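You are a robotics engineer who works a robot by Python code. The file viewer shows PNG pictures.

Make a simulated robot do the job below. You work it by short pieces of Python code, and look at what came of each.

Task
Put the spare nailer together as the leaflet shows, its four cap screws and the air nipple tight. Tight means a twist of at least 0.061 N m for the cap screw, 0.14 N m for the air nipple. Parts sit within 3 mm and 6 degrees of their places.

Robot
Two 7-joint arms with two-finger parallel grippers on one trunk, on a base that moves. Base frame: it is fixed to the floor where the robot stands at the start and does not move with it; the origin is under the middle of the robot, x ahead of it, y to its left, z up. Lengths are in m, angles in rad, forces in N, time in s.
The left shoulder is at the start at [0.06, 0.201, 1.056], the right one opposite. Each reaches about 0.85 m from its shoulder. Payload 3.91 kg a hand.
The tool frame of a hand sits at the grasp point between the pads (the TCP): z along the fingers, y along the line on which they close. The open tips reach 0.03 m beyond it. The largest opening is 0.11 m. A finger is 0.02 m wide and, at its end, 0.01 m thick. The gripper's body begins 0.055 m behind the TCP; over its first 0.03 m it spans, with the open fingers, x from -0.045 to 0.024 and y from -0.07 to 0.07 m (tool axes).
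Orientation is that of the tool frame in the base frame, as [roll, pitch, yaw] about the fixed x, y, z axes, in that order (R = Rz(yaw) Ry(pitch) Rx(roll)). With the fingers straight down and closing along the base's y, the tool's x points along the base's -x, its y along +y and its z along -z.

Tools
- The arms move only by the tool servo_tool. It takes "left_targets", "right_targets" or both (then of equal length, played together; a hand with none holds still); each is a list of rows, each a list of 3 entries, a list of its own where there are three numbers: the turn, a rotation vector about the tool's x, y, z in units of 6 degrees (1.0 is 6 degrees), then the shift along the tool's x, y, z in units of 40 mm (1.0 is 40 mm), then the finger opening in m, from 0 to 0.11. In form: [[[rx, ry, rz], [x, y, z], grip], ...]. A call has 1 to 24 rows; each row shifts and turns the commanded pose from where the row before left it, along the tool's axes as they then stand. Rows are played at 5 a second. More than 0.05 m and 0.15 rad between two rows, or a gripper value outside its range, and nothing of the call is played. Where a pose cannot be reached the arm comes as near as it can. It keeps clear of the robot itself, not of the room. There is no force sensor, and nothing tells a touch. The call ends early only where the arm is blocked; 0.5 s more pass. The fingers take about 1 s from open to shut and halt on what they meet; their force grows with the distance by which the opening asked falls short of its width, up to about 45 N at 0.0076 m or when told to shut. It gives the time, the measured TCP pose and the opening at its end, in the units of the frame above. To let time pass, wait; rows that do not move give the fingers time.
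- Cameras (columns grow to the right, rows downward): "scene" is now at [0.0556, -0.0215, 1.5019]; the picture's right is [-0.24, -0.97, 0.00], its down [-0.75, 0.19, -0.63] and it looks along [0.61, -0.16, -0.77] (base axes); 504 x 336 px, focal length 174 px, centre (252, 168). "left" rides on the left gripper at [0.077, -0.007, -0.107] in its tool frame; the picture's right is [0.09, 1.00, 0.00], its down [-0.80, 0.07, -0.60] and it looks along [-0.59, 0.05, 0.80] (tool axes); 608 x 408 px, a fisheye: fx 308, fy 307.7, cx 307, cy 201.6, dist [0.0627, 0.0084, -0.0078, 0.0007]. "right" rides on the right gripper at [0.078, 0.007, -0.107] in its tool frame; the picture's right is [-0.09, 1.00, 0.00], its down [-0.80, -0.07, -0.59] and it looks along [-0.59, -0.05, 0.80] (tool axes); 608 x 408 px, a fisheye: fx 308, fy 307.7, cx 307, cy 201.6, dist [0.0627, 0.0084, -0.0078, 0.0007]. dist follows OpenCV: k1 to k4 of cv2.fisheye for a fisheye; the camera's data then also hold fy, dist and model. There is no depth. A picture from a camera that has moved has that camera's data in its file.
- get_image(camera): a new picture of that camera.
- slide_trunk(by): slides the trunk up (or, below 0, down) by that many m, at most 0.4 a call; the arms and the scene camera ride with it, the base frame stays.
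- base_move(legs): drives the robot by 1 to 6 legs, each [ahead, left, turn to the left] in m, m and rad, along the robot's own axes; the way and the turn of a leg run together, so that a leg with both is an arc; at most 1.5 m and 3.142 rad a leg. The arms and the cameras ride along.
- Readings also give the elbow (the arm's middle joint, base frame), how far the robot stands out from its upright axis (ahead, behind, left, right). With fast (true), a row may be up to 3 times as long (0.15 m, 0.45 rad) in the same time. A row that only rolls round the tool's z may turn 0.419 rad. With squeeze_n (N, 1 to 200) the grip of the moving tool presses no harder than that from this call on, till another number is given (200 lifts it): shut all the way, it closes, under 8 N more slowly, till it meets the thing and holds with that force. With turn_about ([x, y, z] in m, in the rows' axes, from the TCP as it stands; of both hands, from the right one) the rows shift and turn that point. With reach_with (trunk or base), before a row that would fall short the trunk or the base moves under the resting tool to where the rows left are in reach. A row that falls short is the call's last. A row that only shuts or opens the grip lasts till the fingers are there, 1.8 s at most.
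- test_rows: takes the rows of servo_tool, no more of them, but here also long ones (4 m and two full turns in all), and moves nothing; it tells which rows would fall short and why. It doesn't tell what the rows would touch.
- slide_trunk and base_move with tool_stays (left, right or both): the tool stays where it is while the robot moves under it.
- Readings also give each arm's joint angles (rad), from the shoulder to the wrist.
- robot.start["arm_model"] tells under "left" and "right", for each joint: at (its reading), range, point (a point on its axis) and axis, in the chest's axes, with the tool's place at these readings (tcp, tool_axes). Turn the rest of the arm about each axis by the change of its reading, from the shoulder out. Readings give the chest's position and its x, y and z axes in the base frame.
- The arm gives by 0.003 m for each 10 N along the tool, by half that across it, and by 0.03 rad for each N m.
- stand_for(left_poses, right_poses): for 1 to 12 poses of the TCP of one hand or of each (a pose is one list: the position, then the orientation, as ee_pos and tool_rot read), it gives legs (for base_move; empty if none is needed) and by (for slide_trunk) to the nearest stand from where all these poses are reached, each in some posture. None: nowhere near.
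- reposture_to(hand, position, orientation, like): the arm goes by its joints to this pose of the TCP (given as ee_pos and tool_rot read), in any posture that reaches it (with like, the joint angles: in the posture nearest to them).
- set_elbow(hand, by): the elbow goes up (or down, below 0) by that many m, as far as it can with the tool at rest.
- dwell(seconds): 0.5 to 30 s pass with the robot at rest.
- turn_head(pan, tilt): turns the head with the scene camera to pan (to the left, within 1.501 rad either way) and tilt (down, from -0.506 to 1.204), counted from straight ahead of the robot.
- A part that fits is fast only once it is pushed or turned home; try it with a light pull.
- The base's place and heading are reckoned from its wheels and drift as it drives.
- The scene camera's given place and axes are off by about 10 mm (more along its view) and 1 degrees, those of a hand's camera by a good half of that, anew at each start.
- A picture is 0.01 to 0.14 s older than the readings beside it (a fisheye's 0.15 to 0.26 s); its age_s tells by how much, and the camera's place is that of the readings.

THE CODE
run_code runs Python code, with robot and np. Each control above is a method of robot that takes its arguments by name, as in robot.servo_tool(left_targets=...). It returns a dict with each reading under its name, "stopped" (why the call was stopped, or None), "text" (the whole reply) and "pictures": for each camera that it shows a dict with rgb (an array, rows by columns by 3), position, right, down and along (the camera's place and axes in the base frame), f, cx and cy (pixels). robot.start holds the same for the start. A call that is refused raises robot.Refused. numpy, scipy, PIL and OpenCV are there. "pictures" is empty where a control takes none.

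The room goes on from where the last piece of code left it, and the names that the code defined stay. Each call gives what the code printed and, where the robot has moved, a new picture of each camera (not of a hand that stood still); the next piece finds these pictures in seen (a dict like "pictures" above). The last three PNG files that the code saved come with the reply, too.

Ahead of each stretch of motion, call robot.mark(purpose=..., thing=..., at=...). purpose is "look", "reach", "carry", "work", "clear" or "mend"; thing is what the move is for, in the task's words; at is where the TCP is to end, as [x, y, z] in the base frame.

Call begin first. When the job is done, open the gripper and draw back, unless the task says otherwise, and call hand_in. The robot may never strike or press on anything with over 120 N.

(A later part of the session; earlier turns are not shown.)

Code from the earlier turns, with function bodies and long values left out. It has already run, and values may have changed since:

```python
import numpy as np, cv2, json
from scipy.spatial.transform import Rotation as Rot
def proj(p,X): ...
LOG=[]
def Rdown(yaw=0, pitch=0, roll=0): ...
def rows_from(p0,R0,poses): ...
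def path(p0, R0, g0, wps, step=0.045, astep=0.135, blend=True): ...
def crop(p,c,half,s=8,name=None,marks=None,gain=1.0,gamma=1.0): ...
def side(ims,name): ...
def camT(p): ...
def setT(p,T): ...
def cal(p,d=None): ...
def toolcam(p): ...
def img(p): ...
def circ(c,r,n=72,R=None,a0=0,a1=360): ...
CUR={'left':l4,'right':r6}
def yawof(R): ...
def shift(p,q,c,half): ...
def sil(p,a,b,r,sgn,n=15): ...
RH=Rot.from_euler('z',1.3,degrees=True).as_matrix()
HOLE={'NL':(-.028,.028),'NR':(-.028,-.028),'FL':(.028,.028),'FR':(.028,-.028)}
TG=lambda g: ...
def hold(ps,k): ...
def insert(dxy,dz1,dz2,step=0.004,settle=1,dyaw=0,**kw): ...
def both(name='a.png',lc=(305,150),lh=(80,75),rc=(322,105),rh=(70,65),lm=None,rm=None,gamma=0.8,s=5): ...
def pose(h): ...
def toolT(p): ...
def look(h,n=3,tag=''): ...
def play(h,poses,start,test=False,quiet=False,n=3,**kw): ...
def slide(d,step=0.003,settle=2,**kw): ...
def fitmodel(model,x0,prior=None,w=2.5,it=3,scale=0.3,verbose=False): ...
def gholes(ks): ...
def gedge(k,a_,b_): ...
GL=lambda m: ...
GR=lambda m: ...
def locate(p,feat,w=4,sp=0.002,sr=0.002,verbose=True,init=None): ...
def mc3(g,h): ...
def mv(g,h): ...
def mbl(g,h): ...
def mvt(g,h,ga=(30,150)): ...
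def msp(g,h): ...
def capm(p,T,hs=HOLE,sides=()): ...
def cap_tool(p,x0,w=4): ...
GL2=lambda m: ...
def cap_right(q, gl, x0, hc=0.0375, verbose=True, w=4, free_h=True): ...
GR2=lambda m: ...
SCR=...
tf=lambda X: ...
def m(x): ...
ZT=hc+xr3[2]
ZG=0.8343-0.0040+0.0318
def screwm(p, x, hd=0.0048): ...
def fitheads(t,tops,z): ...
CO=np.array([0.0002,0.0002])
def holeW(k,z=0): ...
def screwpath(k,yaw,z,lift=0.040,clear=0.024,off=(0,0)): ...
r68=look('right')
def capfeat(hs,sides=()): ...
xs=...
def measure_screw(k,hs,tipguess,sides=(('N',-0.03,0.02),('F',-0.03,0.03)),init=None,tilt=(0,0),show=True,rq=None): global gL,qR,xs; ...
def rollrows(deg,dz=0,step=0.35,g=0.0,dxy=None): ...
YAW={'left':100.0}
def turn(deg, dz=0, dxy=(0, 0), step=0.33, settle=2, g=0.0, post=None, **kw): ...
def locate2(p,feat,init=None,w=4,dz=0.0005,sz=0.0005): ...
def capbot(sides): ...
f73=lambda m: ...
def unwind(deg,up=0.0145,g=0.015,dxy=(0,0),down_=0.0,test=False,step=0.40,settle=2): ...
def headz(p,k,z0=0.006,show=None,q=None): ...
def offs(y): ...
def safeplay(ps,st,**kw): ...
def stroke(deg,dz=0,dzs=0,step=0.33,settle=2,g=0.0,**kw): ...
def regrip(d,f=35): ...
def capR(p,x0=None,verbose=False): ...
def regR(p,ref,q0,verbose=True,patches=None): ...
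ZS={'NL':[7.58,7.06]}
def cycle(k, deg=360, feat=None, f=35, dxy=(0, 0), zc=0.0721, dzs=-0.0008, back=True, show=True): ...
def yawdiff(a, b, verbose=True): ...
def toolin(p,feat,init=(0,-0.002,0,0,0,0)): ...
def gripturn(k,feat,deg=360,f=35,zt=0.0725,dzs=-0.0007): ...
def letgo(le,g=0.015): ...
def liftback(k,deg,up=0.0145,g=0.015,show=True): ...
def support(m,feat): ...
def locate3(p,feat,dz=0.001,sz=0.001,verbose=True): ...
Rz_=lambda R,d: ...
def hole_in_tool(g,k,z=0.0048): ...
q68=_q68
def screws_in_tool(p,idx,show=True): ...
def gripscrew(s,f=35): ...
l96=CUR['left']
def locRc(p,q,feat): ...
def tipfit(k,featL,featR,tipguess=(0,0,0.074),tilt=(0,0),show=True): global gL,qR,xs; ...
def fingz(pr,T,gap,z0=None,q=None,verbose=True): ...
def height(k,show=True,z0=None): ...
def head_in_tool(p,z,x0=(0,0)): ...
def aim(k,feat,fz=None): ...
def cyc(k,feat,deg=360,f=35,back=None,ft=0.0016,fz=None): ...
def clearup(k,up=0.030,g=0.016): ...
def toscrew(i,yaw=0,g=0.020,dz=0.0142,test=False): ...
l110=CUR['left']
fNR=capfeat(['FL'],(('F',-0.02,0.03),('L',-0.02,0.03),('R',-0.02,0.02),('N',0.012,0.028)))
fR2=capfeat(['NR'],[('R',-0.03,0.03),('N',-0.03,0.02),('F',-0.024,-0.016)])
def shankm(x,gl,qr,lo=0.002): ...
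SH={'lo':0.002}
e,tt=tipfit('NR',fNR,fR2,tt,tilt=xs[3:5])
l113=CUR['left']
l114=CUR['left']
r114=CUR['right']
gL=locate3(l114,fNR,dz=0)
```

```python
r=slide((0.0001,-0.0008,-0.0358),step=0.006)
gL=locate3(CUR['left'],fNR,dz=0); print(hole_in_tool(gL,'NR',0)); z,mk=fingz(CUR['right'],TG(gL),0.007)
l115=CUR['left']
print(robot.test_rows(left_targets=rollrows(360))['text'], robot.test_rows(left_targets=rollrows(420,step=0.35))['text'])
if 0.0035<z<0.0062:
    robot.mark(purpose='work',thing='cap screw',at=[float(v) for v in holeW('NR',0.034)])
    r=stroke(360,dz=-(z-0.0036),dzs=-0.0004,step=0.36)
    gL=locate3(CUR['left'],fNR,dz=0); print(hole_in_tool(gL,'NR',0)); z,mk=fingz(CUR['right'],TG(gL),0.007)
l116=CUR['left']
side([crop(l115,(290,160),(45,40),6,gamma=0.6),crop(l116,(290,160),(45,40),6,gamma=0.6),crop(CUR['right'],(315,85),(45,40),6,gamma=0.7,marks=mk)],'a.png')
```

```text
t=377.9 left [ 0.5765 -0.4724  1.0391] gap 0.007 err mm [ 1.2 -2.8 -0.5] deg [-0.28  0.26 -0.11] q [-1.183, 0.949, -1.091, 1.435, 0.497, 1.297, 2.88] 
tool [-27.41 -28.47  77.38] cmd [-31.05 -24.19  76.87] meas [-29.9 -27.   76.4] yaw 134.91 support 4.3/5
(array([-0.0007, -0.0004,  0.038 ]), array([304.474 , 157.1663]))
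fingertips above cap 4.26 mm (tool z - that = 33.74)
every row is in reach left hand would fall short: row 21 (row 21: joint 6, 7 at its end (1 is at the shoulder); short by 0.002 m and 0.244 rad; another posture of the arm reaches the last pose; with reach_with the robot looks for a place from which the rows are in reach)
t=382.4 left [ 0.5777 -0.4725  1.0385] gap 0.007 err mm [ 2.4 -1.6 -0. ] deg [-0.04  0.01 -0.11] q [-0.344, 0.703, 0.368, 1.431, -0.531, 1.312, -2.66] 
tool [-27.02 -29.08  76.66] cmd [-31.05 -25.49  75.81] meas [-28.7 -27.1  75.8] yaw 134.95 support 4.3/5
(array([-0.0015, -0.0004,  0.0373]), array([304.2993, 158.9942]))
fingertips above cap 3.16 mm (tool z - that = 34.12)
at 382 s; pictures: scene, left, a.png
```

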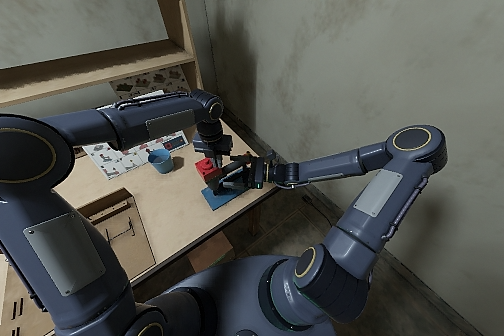

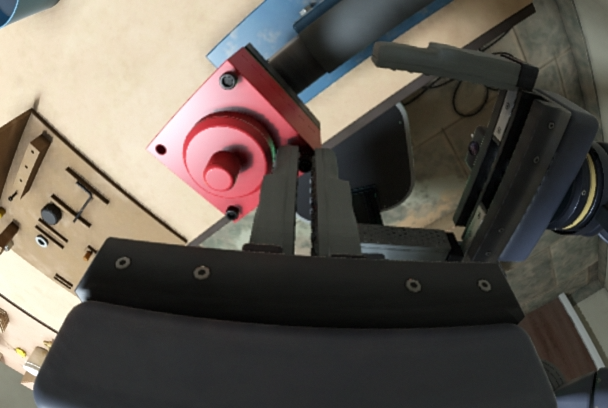

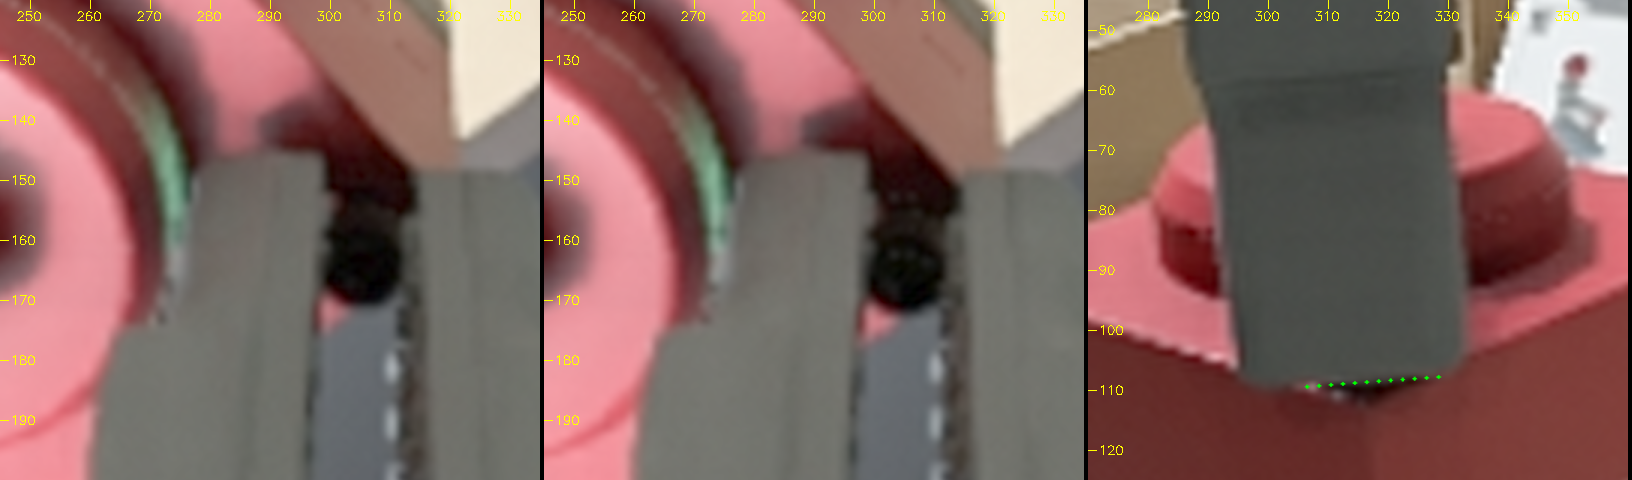

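```python
def liftback2(k,to,up,g0=0.011,g=0.0143,meas=True):
    p,R=pose('left'); y0=YAW['left']; deg=to-y0; p0=p+[0,0,up]; p1=p0+RH@np.r_[offs(to)-offs(y0),0]
    ps=[(p,R,g0),(p,R,g0),(p+[0,0,up*0.5],R,g0),(p0,R,g0)]
    n=int(np.ceil(abs(np.radians(deg))/0.40-1e-9))+1; w=np.ones(n); w[0]=w[-1]=0.5
    for i,f in enumerate(np.cumsum(w)/w.sum()): ps.append((p0+(p1-p0)*f,Rz_(R,-deg*f),g if i>1 else g0))
    robot.mark(purpose='reach',thing='cap screw',at=[float(v) for v in holeW(k,0.034)])
    safeplay(hold(ps,2),(p,R)); YAW['left']=to; look('right')
    if meas: height(k)
ZS['NR']=[]
liftback2('NR',73,0.0112,meas=False)
l117=CUR['left']; r117=CUR['right']
side([crop(l117,(280,175),(90,75),5,gamma=0.6,marks=[(proj(cal(l117),circ(holeW(k),0.0028,16)),(0,255,0)) for k in HOLE]),crop(r117,(315,90),(30,25),14,gamma=0.7)],'a.png')
```

```text
t=387.0 left [ 0.5775 -0.4725  1.0491] gap 0.0147 err mm [ 1.5 -2.8 -0.7] deg [0.05 0.29 0.12] q [-1.063, 0.81, -0.815, 1.407, 0.246, 1.269, 1.958]
at 387 s; pictures: scene, left, a.png
```

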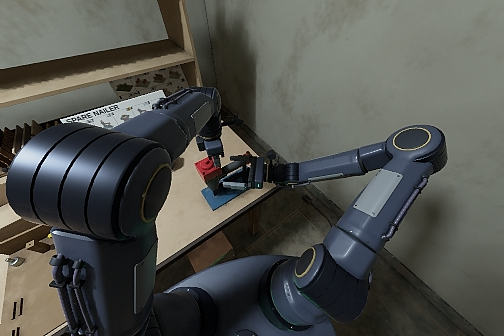

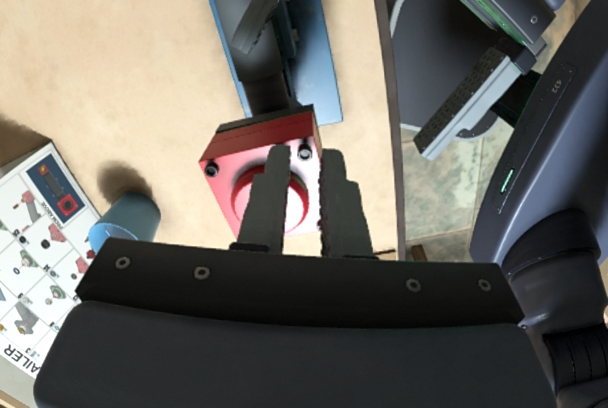

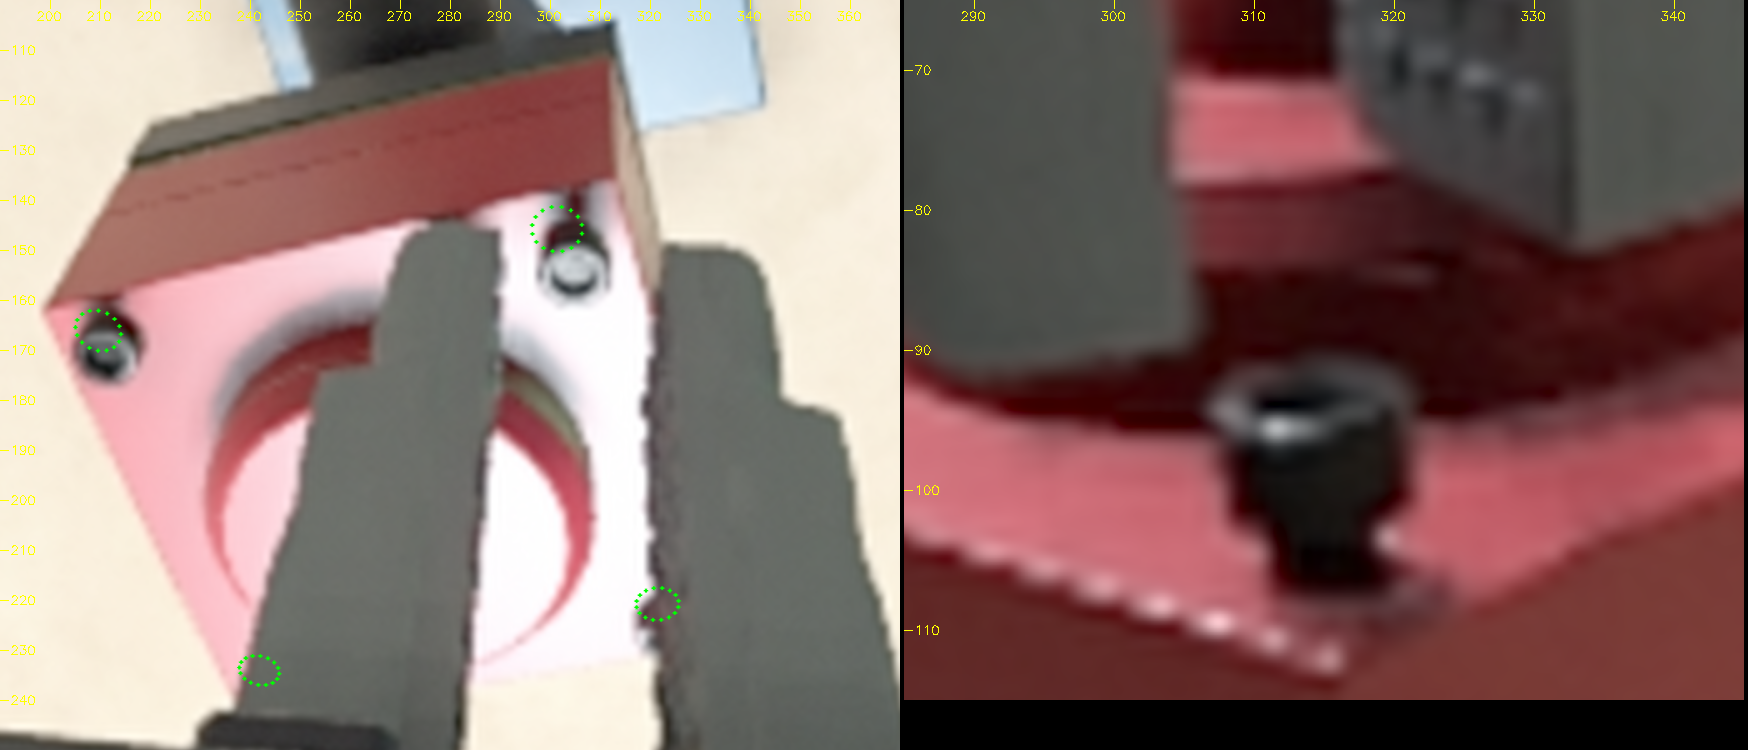

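```python
def headz(p,k,z0=0.006,show=None,q=None):
    q=setT(p,camT(q or q68)); hx=np.array(HOLE[k])+CO
    v=q['position'][:2]-hx; a=np.degrees(np.arctan2(v[1],v[0]))
    def m(x):
        c=np.r_[hx+x[1]*np.array([-np.sin(np.radians(a)),np.cos(np.radians(a))]),ZT+x[0]]
        top=dict(ctr=c-[0,0,0.002],sign=1) if k!='NR' else dict(ctr=c-[0,0,0.002],sign=1,ch=[1,-1,0],thr=2)
        return [(q,circ(c,0.0038,12,a0=a+115,a1=a+245),top)]+[(q,sil(q,c-[0,0,0.0008],c-[0,0,0.0035],0.0039,s_,5),dict(ctr=c-[0,0,0.002],sign=1,ch=[1,-1,0])) for s_ in (1,-1)]
    x=fitmodel(m,[z0,0],w=2.5,it=3); print(k,'head top above cap %.2f mm, side %.2f'%(x[0]*1e3,x[1]*1e3))
    return x[0],[(proj(q,X),(0,255,0)) for _,X,o in m(x)]
height('NR',z0=0.0073)
fNR2=lambda m:capfeat([],(('F',-0.03,0.03),('R',0.0,0.03),('R',-0.032,-0.018),('N',-0.03,-0.018)))(m)+capbot((('R',-0.03,0.03),))
def head_in_tool(p,z,x0=(0,0)):
    t=toolcam(p)
    def m(x):
        c=np.r_[x[:2],z]; v=t['position']-c; a=np.degrees(np.arctan2(v[1],v[0]))
        return [(t,circ(c,0.0038,20,a0=a+80,a1=a+280),dict(ctr=c,sign=1,ch=[1,0,0],thr=2))]
    x=fitmodel(m,np.array(x0,float),lambda x:(x-x0)/0.002,w=2.5,it=3)
    return x,[(proj(t,X),(0,255,0)) for _,X,o in m(x)]
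g=locate3(l117,fNR2,dz=0); z,mk2=fingz(r117,TG(g),0.0147)
x,fz,mk=aim('NR',fNR2)
side([crop(l117,(280,165),(90,60),5,gamma=0.8,marks=[(proj(g,X),(0,255,0)) for X,o in fNR2(g)]),crop(l117,(305,155),14,20,gamma=0.9,marks=mk),crop(r117,(305,85),(25,20),10,gamma=0.6,marks=mk2)],'b.png')
```

```text
NR head top above cap 7.70 mm, side -0.08
[7.7]
tool [-29.04 -29.02  87.45] cmd [-30.43 -24.31  87.01] meas [-29.  -27.1  86.3] yaw 71.72 support 4.7/5
fingertips above cap 11.99 mm (tool z - that = 36.08)
  fingertips 12.0 mm up; head in tool [ 0.71 -2.43] (by hole [-1.46 -0.94] ) tool z 87.5
at 387 s; pictures: a.png, b.png
```

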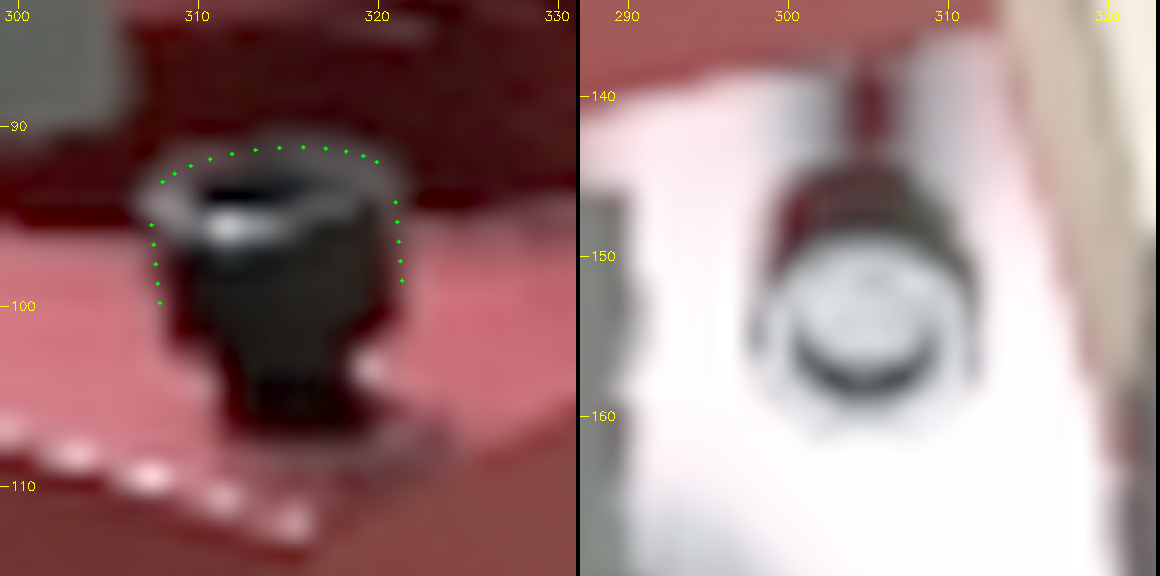

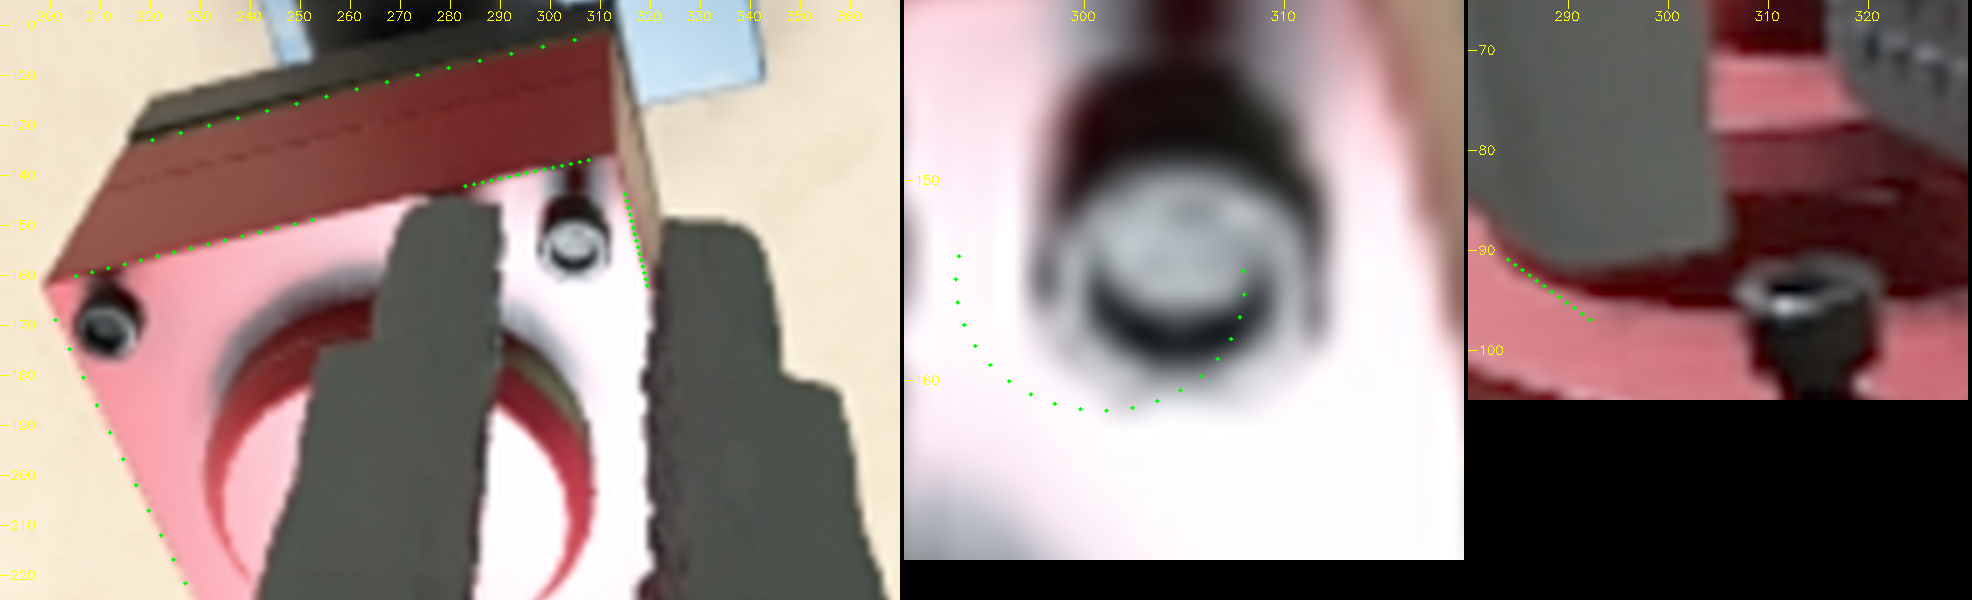

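```python
def aim2(k,feat,bias=(0,0.0003)):
    g=locate3(CUR['left'],feat,dz=0,verbose=False); T=TG(g); fz=T[2,3]-ZT-0.0333
    h0=hole_in_tool(g,k,0.006)[0][:2]+np.array(bias)
    print('  fingertips %.1f mm up; hole in tool'%(fz*1e3),np.round(h0*1e3,2),'support %.1f'%support(g,feat)); return h0,fz
def cyc2(k,feat,f=35,ft=0.0017,end=-229.0,to=73,back=True,meas=True):
    x,fz=aim2(k,feat); p,R=pose('left'); assert np.abs(x).max()<0.004 and 0.011<fz<0.018
    d=RH.T@(R@np.r_[x*0.85,fz-ft])
    robot.mark(purpose='work',thing='cap screw',at=[float(v) for v in holeW(k,0.034)])
    r0=regrip(d,f); assert 0.006<r0['left_finger_gap']<0.0078, r0['left_finger_gap']
    r1=stroke(YAW['left']-end,step=0.38); le=CUR['left']
    print('  gap',r0['left_finger_gap'],'->',r1['left_finger_gap'])
    if back: liftback2(k,to,0.0145-ft,meas=meas)
    return le
for i in range(2): le=cyc2('NR',fNR2)
```

```text
fingertips 14.8 mm up; hole in tool [-1.45 -0.64] support 4.7
t=389.1 left [ 0.578  -0.4702  1.0356] gap 0.0066 err mm [ 1.1 -1.5 -1. ] deg [ 0.01 -0.06 -0.  ] q [-1.059, 0.817, -0.808, 1.44, 0.248, 1.223, 1.95] 
t=392.6 left [ 0.5777 -0.4733  1.0353] gap 0.0065 err mm [ 1.4 -3.4 -1.3] deg [-0.17  0.16 -0.2 ] q [-0.314, 0.71, 0.407, 1.436, -0.552, 1.311, -2.742] 
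  gap 0.0066 -> 0.0065
t=397.4 left [ 0.5783 -0.4707  1.0494] gap 0.0147 err mm [ 1.4 -2.  -0. ] deg [0.04 0.26 0.04] q [-1.042, 0.792, -0.775, 1.412, 0.213, 1.262, 1.977] 
NR head top above cap 7.30 mm, side -0.08
[7.7, 7.3]
  fingertips 14.7 mm up; hole in tool [-0.02 -0.03] support 4.8
t=399.3 left [ 0.578  -0.4714  1.0359] gap 0.0066 err mm [ 1.1 -2.7 -0.6] deg [-0.12 -0.08 -0.17] q [-1.038, 0.803, -0.768, 1.438, 0.218, 1.22, 1.97] 
t=402.8 left [ 0.5778 -0.4725  1.035 ] gap 0.0066 err mm [ 1.5 -2.7 -1.4] deg [-0.19  0.26 -0.22] q [-0.297, 0.716, 0.438, 1.436, -0.571, 1.319, -2.726] 
  gap 0.0066 -> 0.0066
t=407.4 left [ 0.5767 -0.4717  1.0492] gap 0.0148 err mm [-0.2 -3.  -0. ] deg [0.06 0.22 0.07] q [-1.035, 0.785, -0.757, 1.414, 0.199, 1.257, 1.99] 
NR head top above cap 6.54 mm, side -0.05
[7.7, 7.3, 6.54]
at 407 s; pictures: scene, a.png
```

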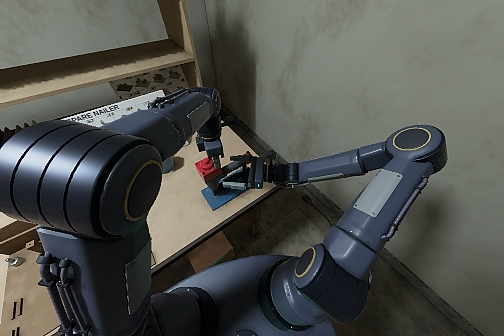

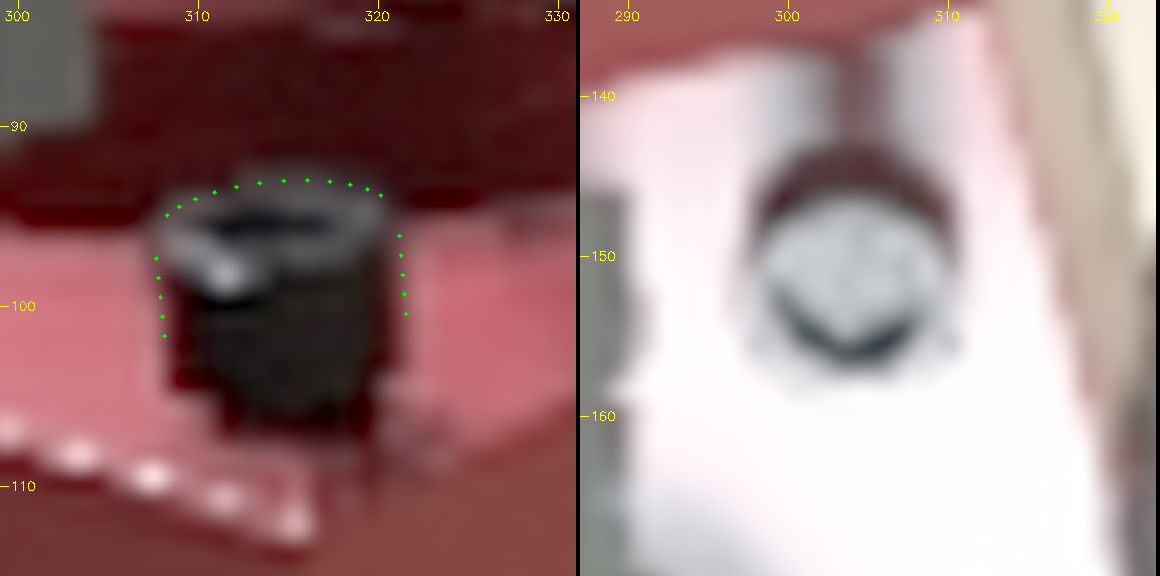

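```python
for i in range(3): le=cyc2('NR',fNR2,f=45,ft=0.0015)
```

```text
fingertips 14.6 mm up; hole in tool [-0.7  -1.14] support 4.5
t=409.3 left [ 0.5785 -0.4709  1.0357] gap 0.0068 err mm [ 0.5 -2.5 -0.5] deg [ 0.1   0.44 -0.17] q [-1.021, 0.799, -0.749, 1.431, 0.204, 1.227, 1.977] 
t=412.8 left [ 0.578  -0.4731  1.0355] gap 0.0068 err mm [ 0.6 -3.5 -0.7] deg [-0.27  0.18 -0.46] q [-0.29, 0.717, 0.445, 1.438, -0.576, 1.319, -2.73] 
  gap 0.0068 -> 0.0068
t=417.4 left [ 0.5781 -0.4706  1.048 ] gap 0.0146 err mm [ 0.2 -2.2 -1.1] deg [0.15 0.18 0.25] q [-1.018, 0.777, -0.73, 1.412, 0.176, 1.255, 2.005] 
NR head top above cap 5.90 mm, side 0.02
[7.7, 7.3, 6.54, 5.9]
  fingertips 13.8 mm up; hole in tool [0.74 0.14] support 4.6
t=419.3 left [ 0.5783 -0.4703  1.0368] gap 0.0068 err mm [ 0.6 -1.4 -0. ] deg [0.15 0.17 0.01] q [-1.012, 0.789, -0.723, 1.431, 0.18, 1.225, 2.0] 
t=422.8 left [ 0.5779 -0.4724  1.0374] gap 0.0059 err mm [ 0.9 -2.3  0.6] deg [-0.42  0.25 -0.38] q [-0.265, 0.721, 0.485, 1.438, -0.595, 1.33, -2.714] 
  gap 0.0068 -> 0.0059
t=427.6 left [ 0.5793 -0.4715  1.0493] gap 0.0141 err mm [ 1.6 -2.5 -0.5] deg [-0.18  0.33  0.01] q [-0.998, 0.766, -0.696, 1.408, 0.155, 1.255, 2.019] 
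NR head top above cap 5.26 mm, side 0.00
[7.7, 7.3, 6.54, 5.9, 5.26]
  fingertips 15.0 mm up; hole in tool [-0.11  0.33] support 4.8
t=429.5 left [ 0.5782 -0.4704  1.0356] gap 0.0067 err mm [ 0.8 -1.6 -0.7] deg [-0.06  0.36 -0.15] q [-0.991, 0.777, -0.689, 1.436, 0.159, 1.216, 2.011] 
t=433.0 left [ 0.5779 -0.4721  1.036 ] gap 0.0067 err mm [ 1.1 -2.1 -0.3] deg [-0.54  0.09 -0.33] q [-0.251, 0.726, 0.51, 1.445, -0.616, 1.33, -2.698] 
  gap 0.0067 -> 0.0067
t=438.0 left [ 0.5781 -0.4707  1.0489] gap 0.0146 err mm [ 0.6 -1.9 -0.4] deg [-0.14  0.01  0.25] q [-0.99, 0.757, -0.672, 1.417, 0.133, 1.243, 2.039] 
NR head top above cap 4.70 mm, side -0.03
[7.7, 7.3, 6.54, 5.9, 5.26, 4.7]
at 438 s; pictures: scene, a.png
```

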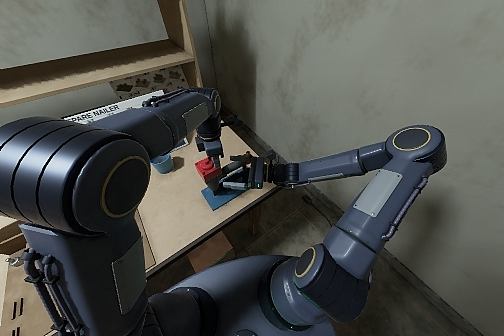

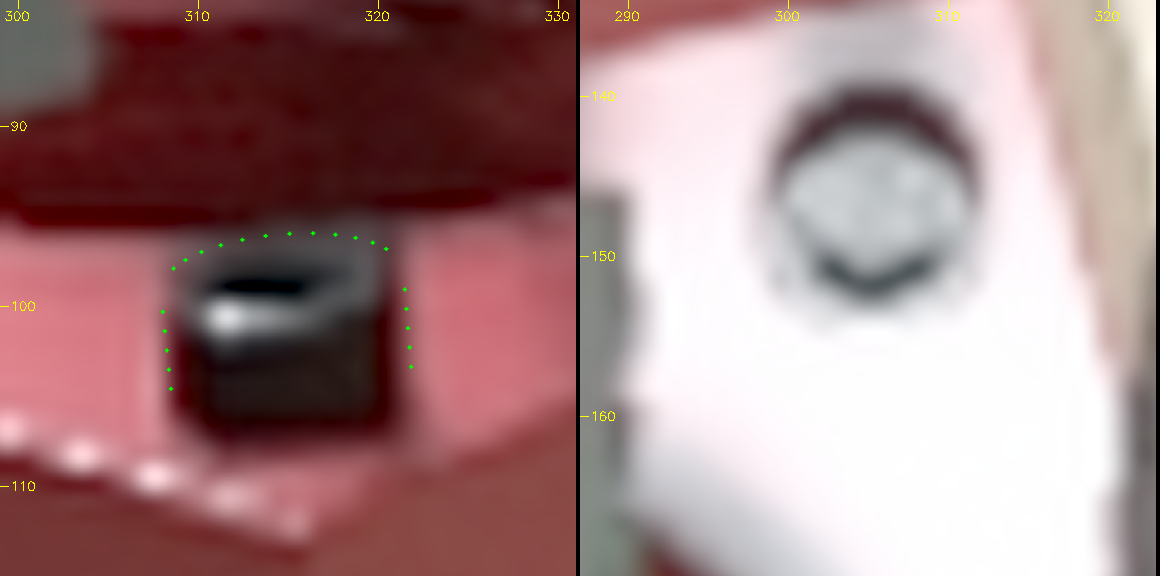

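```python
le=cyc2('NR',fNR2,f=45,ft=0.0011,end=-160,back=False)
clearup('NR'); height('NR',z0=0.0045)
```

```text
fingertips 15.1 mm up; hole in tool [ 0.52 -0.41] support 4.6
t=440.1 left [ 0.5789 -0.4707  1.0352] gap 0.0067 err mm [ 1.3 -1.4 -0.2] deg [-0.    0.   -0.03] q [-0.981, 0.771, -0.665, 1.443, 0.138, 1.203, 2.032] 
t=443.0 left [ 0.5789 -0.4717  1.0352] gap 0.0067 err mm [ 1.8 -1.  -0.2] deg [-0.08 -0.05  0.11] q [-0.405, 0.691, 0.264, 1.436, -0.471, 1.279, -1.588] 
  gap 0.0067 -> 0.0067
t=444.9 left [ 0.578  -0.4727  1.066 ] gap 0.0174 err mm [ 0.8 -2.   0.6] deg [ 0.02  0.03 -0.01] q [-0.421, 0.668, 0.274, 1.377, -0.456, 1.365, -1.604] 
NR head top above cap 4.31 mm, side 0.01
[7.7, 7.3, 6.54, 5.9, 5.26, 4.7, 4.31]
at 445 s; pictures: scene, left, a.png
```

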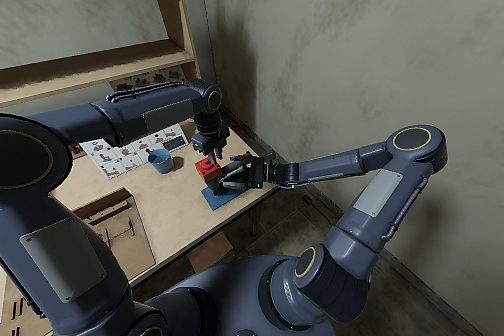

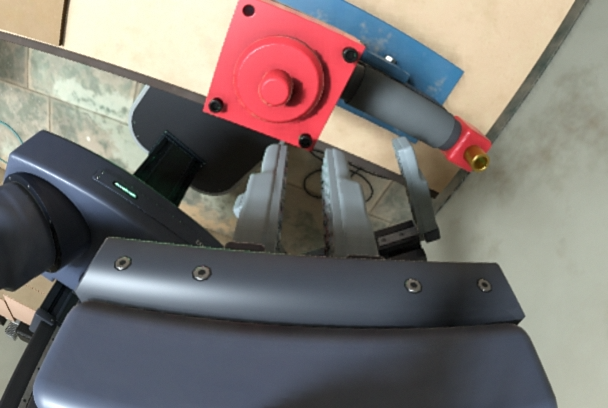

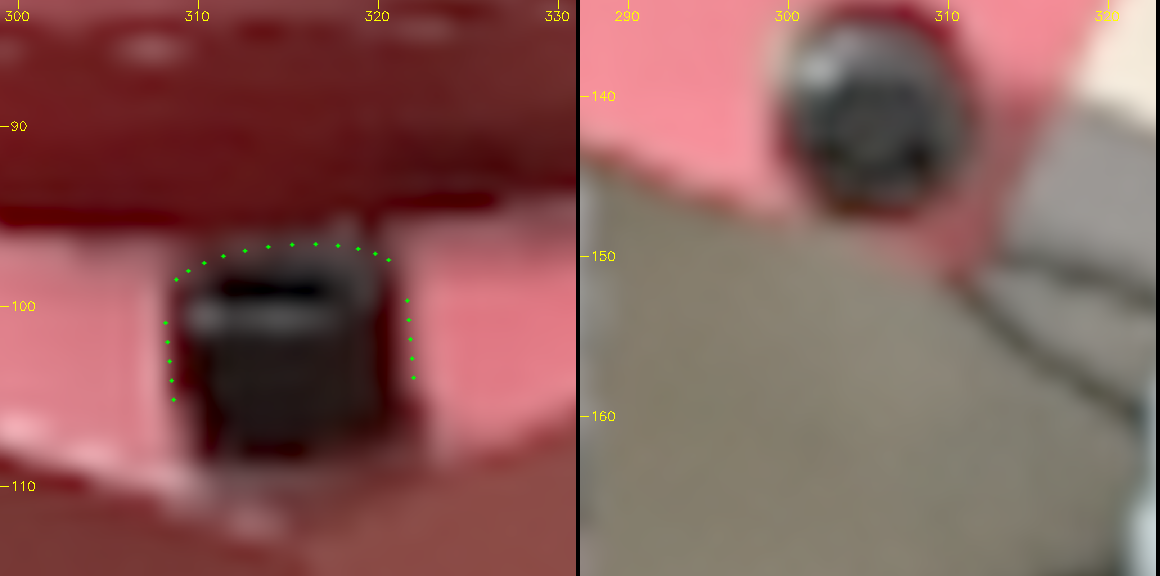

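```python
RP=[p for p in LOG[r117['id']:] if p['cam']=='right']
sel=RP[0::2]+([RP[-1]] if len(RP)%2==0 else []); print(len(RP),[p['id'] for p in RP])
ims=[]
for p_ in sel:
    q=regR(p_,r68,q68,verbose=False); hx=np.array(HOLE['NR'])+CO
    zs=np.arange(-0.001,0.011,0.0001); v=q['position'][:2]-hx; v/=np.linalg.norm(v); w=np.array([-v[1],v[0]])
    I=img(p_); prof=0
    for s_ in (-0.001,0,0.001):
        uv=proj(q,np.c_[np.tile(hx+w*s_,(len(zs),1)),ZT+zs])-0.5
        prof=prof+cv2.remap(I,uv[:,0].astype(np.float32)[None],uv[:,1].astype(np.float32)[None],cv2.INTER_CUBIC)[0]/3
    G=prof[:,1]; i=int(np.argmax(G*(zs>0.002)*(zs<0.0075)*(prof[:,0]<G*1.5+10))); j=i+int(np.argmin(G[i:i+18]))
    print(p_['id'],'near rim highlight at %.2f, dark band at %.2f'%(zs[i]*1e3,zs[j]*1e3),np.round([G[i],G[j]]))
    ims.append(crop(p_,(315,100),(10,14),12,gamma=0.6))
side(ims,'a.png')
```

```text
13 [260, 263, 265, 268, 270, 273, 275, 278, 280, 283, 285, 288, 290]
260 near rim highlight at 6.50, dark band at 7.70 [69.  8.]
265 near rim highlight at 6.20, dark band at 7.10 [38.  5.]
270 near rim highlight at 5.30, dark band at 6.40 [36.  7.]
275 near rim highlight at 4.70, dark band at 5.80 [43. 13.]
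280 near rim highlight at 4.00, dark band at 5.10 [69. 11.]
285 near rim highlight at 3.40, dark band at 4.50 [76.  4.]
290 near rim highlight at 3.30, dark band at 4.20 [27.  1.]
at 445 s; pictures: a.png
```

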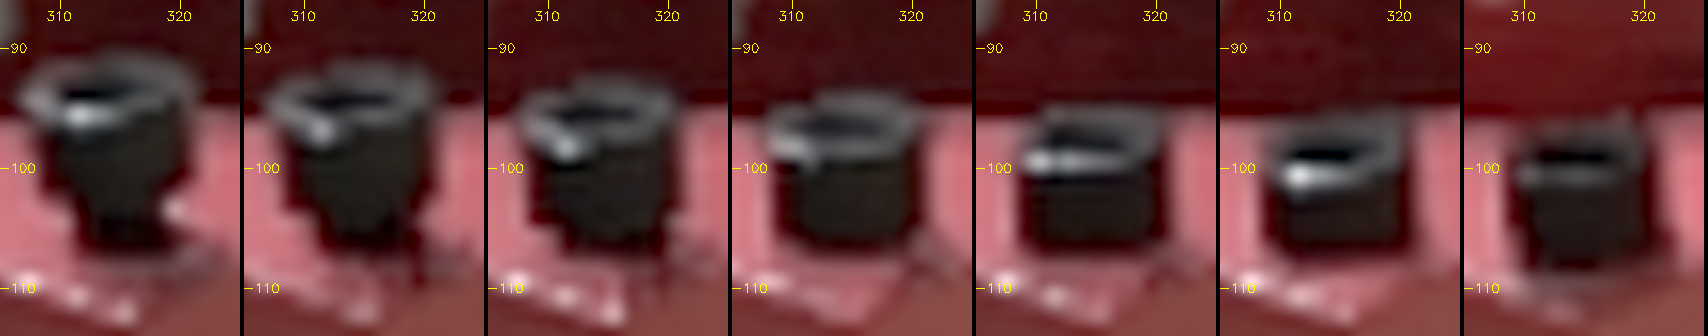

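```python
LP=[p for p in LOG[r117['id']-2:] if p['cam']=='left' and p['gap']>0.013 and abs(yawof(p['tR'])-73)<3]
p,R=pose('left'); y0=YAW['left']; deg=73-y0; g=0.0143
p1=p+RH@np.r_[offs(73)-offs(y0),0]; n=int(np.ceil(np.radians(deg)/0.40))+1; w=np.ones(n); w[0]=w[-1]=0.5
ps=[(p+(p1-p)*f,Rz_(R,-deg*f),0.016) for f in np.cumsum(w)/w.sum()]
ps+=[(p1-[0,0,0.0165*f],ps[-1][1],0.016) for f in (0.4,0.85,1.0)]
robot.mark(purpose='reach',thing='cap screw',at=[float(v) for v in holeW('NR',0.034)])
safeplay(hold(ps,2),(p,R)); YAW['left']=73; look('right',6); l125=look('left',6)
print(len(LP)); ims=[]
for p_ in LP+[l125]:
    g_=locate3(p_,fNR2,dz=0,verbose=False); ims.append(crop(p_,hole_in_tool(g_,'NR',0.005)[1],10,12,gamma=1.6))
side(ims,'a.png'); height('NR',show=False,z0=0.0044)
```

```text
t=448.4 left [ 0.5786 -0.4719  1.0491] gap 0.0155 err mm [ 1.  -2.5  0.2] deg [ 0.    0.32 -0.23] q [-0.958, 0.747, -0.621, 1.408, 0.101, 1.248, 2.054] 
6
NR head top above cap 4.31 mm, side -0.09
[7.7, 7.3, 6.54, 5.9, 5.26, 4.7, 4.31, 4.31]
at 448 s; pictures: scene, left, a.png
```

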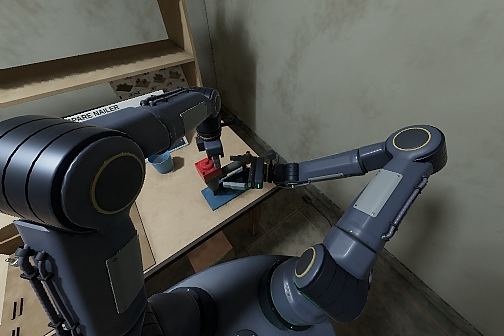

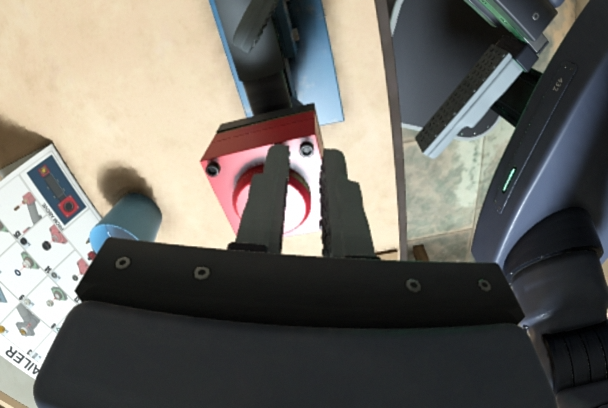

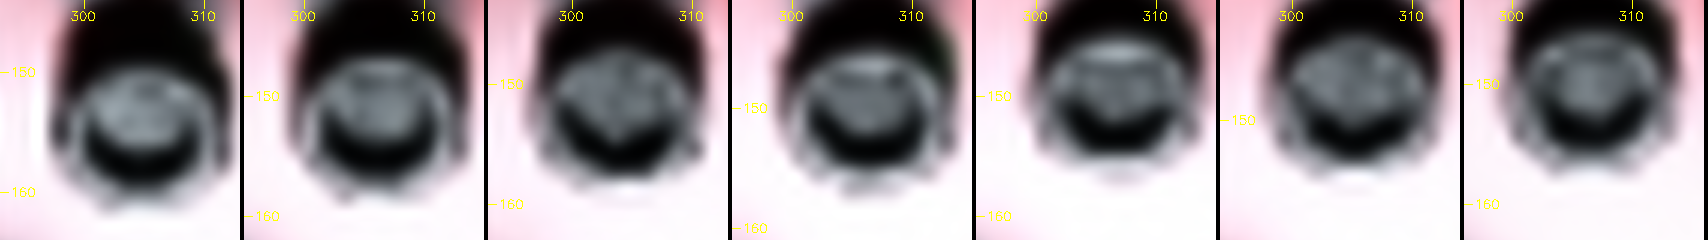

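```python
x,fz=aim2('NR',fNR2); p,R=pose('left'); d=RH.T@(R@np.r_[x*0.85,fz-0.0011])
robot.mark(purpose='work',thing='cap screw',at=[float(v) for v in holeW('NR',0.034)])
r0=regrip(d,45); gaps=[r0['left_finger_gap']]; LS=[CUR['left']]
for i in range(4):
    p,R=pose('left'); r1=play('left',[(p,Rz_(R,13),0.0)],(p,R),quiet=True); YAW['left']-=13; gaps.append(r1['left_finger_gap']); LS.append(CUR['left'])
print(gaps,YAW)
side([crop(p_,(305,163),12,14,gamma=0.8) for p_ in LS],'a.png')
```

```text
fingertips 14.3 mm up; hole in tool [-0.47  0.42] support 4.8
t=450.2 left [ 0.5775 -0.4709  1.0354] gap 0.0068 err mm [ 0.1 -2.  -0.3] deg [-0.22  0.1  -0.27] q [-0.956, 0.756, -0.62, 1.442, 0.105, 1.201, 2.054] 
[0.0068, 0.0069, 0.007, 0.0068, 0.0066] {'left': 21}
at 453 s; pictures: scene, left, a.png
```

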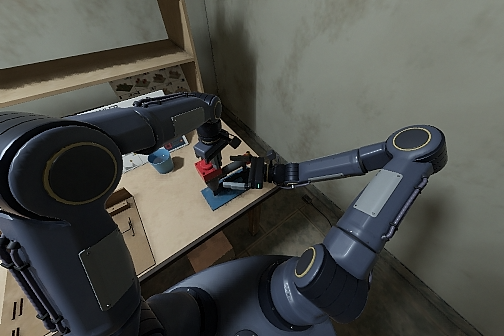

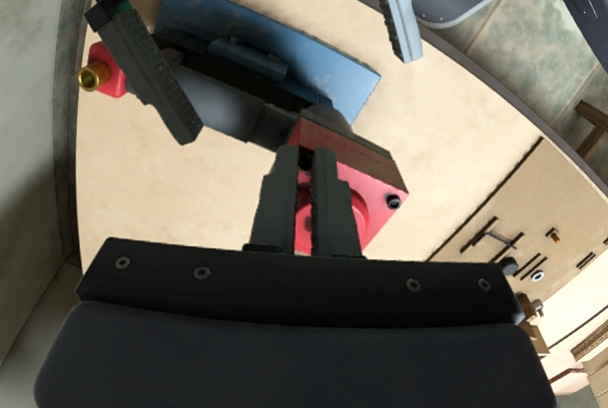

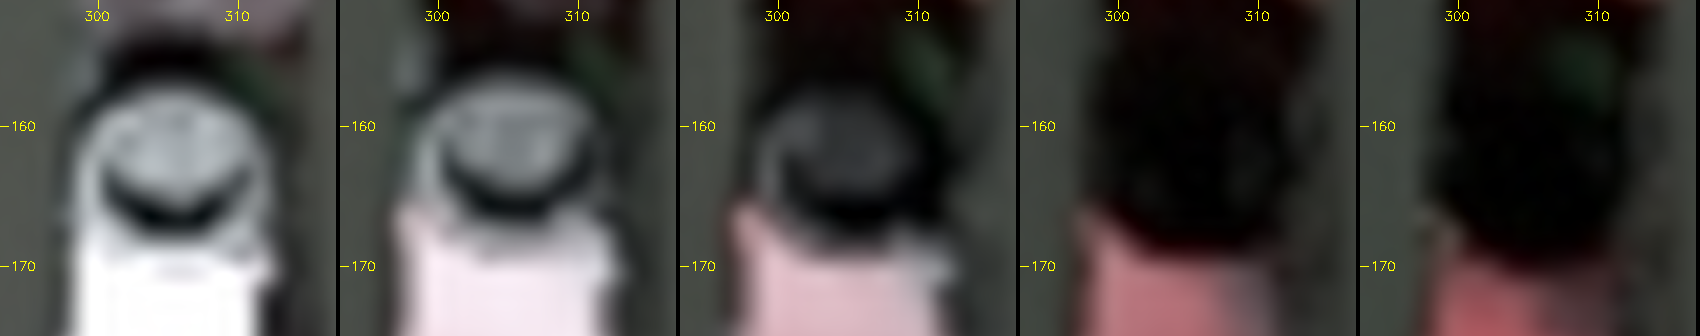

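```python
def release_and(wps_fn,thing,at,g0=0.014,up=0.036):
    p,R=pose('left')
    robot.mark(purpose='clear',thing='cap screw',at=[float(v) for v in p+[0,0,up]])
    play('left',[(p,R,g0)],(p,R),quiet=True)
    robot.mark(purpose='reach',thing=thing,at=[float(v) for v in at])
    wps=[(p+[0,0,up],R,g0,0.018)]+wps_fn(p+[0,0,up])
    return play('left',hold(path(p,R,g0,wps,astep=0.145),2),(p,R))
def w4(p):
    y0=YAW['left']; yaw=0; g=0.020; tg=np.r_[SCR[3][:2]+[-0.001,0.0012],ZG+0.0152]; d=tg[:2]-p[:2]; d/=np.linalg.norm(d); zt=p[2]+0.006
    W_=[(np.r_[p[:2]+d*0.02,zt],0.04),(np.r_[p[:2]+d*0.14,zt],0.36),(np.r_[(p[:2]+d*0.14+tg[:2]-d*0.03)/2,(zt+0.94)/2+0.01],0.68),(np.r_[tg[:2]-d*0.03,0.94],0.97)]
    return [(w,Rdown(y0+f*(yaw-y0)),g) for w,f in W_]+[(tg,Rdown(yaw),g,0.03)]
r=release_and(w4,'cap screw',np.r_[SCR[3][:2],ZG]); YAW['left']=0
l126=CUR['left']; r126=look('right')
def screws_in_tool2(p,i,empty,show=True):
    t=toolcam(p); Tt=toolT(p)
    X0=np.array([(np.linalg.inv(Tt)@np.r_[SCR[j],1])[:3] for j in [i]+empty])
    def m(x):
        Rm=Rot.from_rotvec([0,0,x[3]]).as_matrix(); XX=X0@Rm.T+x[:3]
        cc=XX[0]; o=screwm(t,np.r_[cc,0.0039]); b=cc+[0,0,0.0178]
        v=t['position']-b; a=np.degrees(np.arctan2(v[1],v[0])); o.append((t,circ(b,0.0026,7,a0=a-50,a1=a+50),dict(ctr=b,sign=1)))
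        for X in XX[1:]: o.append((t,circ(X+[0,0,0.0178],0.0026,16),dict(ctr=X+[0,0,0.0178],sign=1,thr=1.5)))
        return o
    x=fitmodel(m,np.r_[0.001,0,-0.002,0],lambda x:np.r_[x[:2]/0.004,(x[2]+0.002)/0.001,x[3]/0.005],w=4,it=4,verbose=True)
    print('shift',np.round(x*1e3,2),'screw top in tool',np.round((X0[0]+x[:3])*1e3,2))
    if show: crop(p,(225,145),(115,35),8,'a.png',gamma=0.6,marks=[(proj(t,X),(0,255,0)) for _,X,o in m(x)])
    return X0[0]+x[:3]
screws_in_tool2(l110,2,[0,1],False)
s=screws_in_tool2(l126,3,[0,1,2])
```

```text
t=458.6 left [0.7739 0.0169 0.876 ] gap 0.0196 err mm [-0.5 -0.9 -1.3] deg [-0.19  0.09 -0.04] q [0.349, 0.721, -0.459, 1.321, 0.035, 0.93, -0.309] 
  curves (n, mean px): [(14, -0.28), (5, 0.84), (5, 1.1), (7, -0.54), (16, -0.6), (16, -0.45)]
shift [ 0.69  0.29 -0.45 -5.35] screw top in tool [ 0.85  0.78 42.2 ]
  curves (n, mean px): [(14, -0.22), (5, 0.51), (3, 0.57), (7, -0.82), (16, -0.44), (16, -0.49), (16, -0.32)]
shift [ 0.58 -0.14 -0.79 -7.85] screw top in tool [-0.73 -0.69 41.41]
at 459 s; pictures: scene, left, a.png
```

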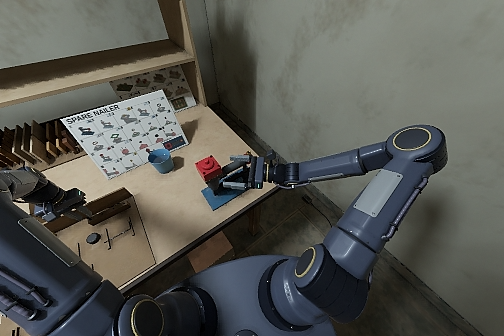

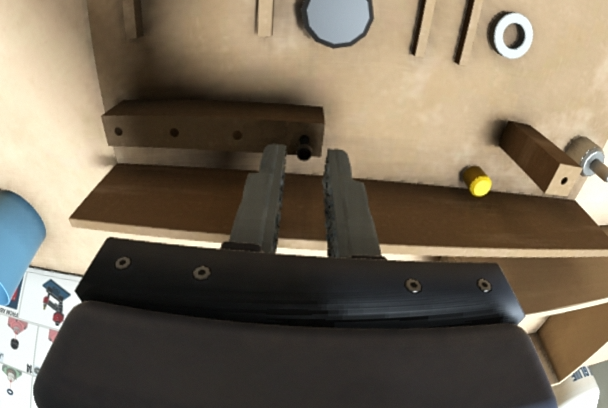

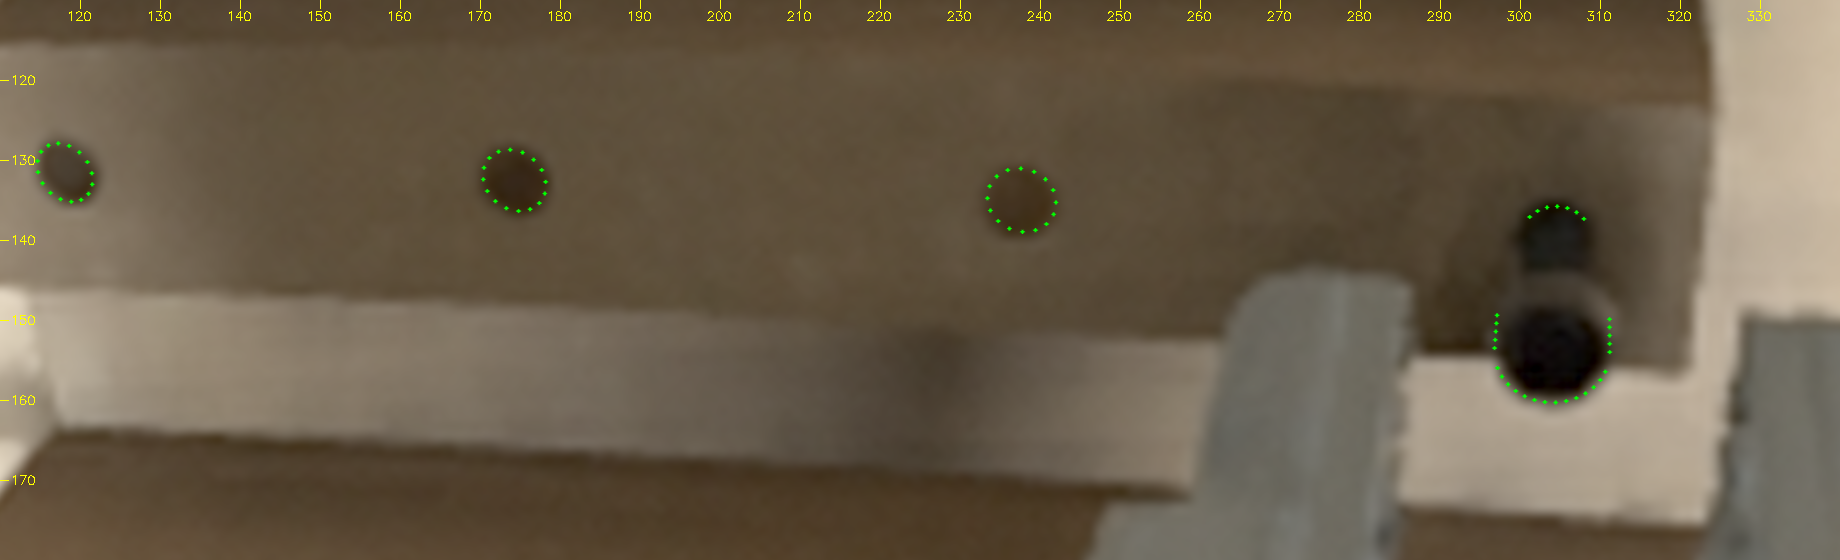

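```python
r=gripscrew(np.array([0.0,-0.0007,0.0402])); l127=CUR['left']
side([crop(l96,(305,160),22,12,gamma=0.45),crop(l127,(305,160),22,12,gamma=0.45)],'a.png')
ps,st=screwpath('FL',136.3,1.0845,clear=0.024,off=(-0.0025,0.0045)); rows=rows_from(st[0],st[1],ps); print(len(rows),robot.test_rows(left_targets=rows[:24])['text'])
```

```text
t=460.9 left [0.7751 0.0168 0.8615] gap 0.007 err mm [ 0.5 -0.2 -2.3] deg [-0.13  0.16 -0.11] q [0.36, 0.747, -0.454, 1.321, 0.04, 0.906, -0.309] 
26 every row is in reach
at 461 s; pictures: scene, left, a.png
```

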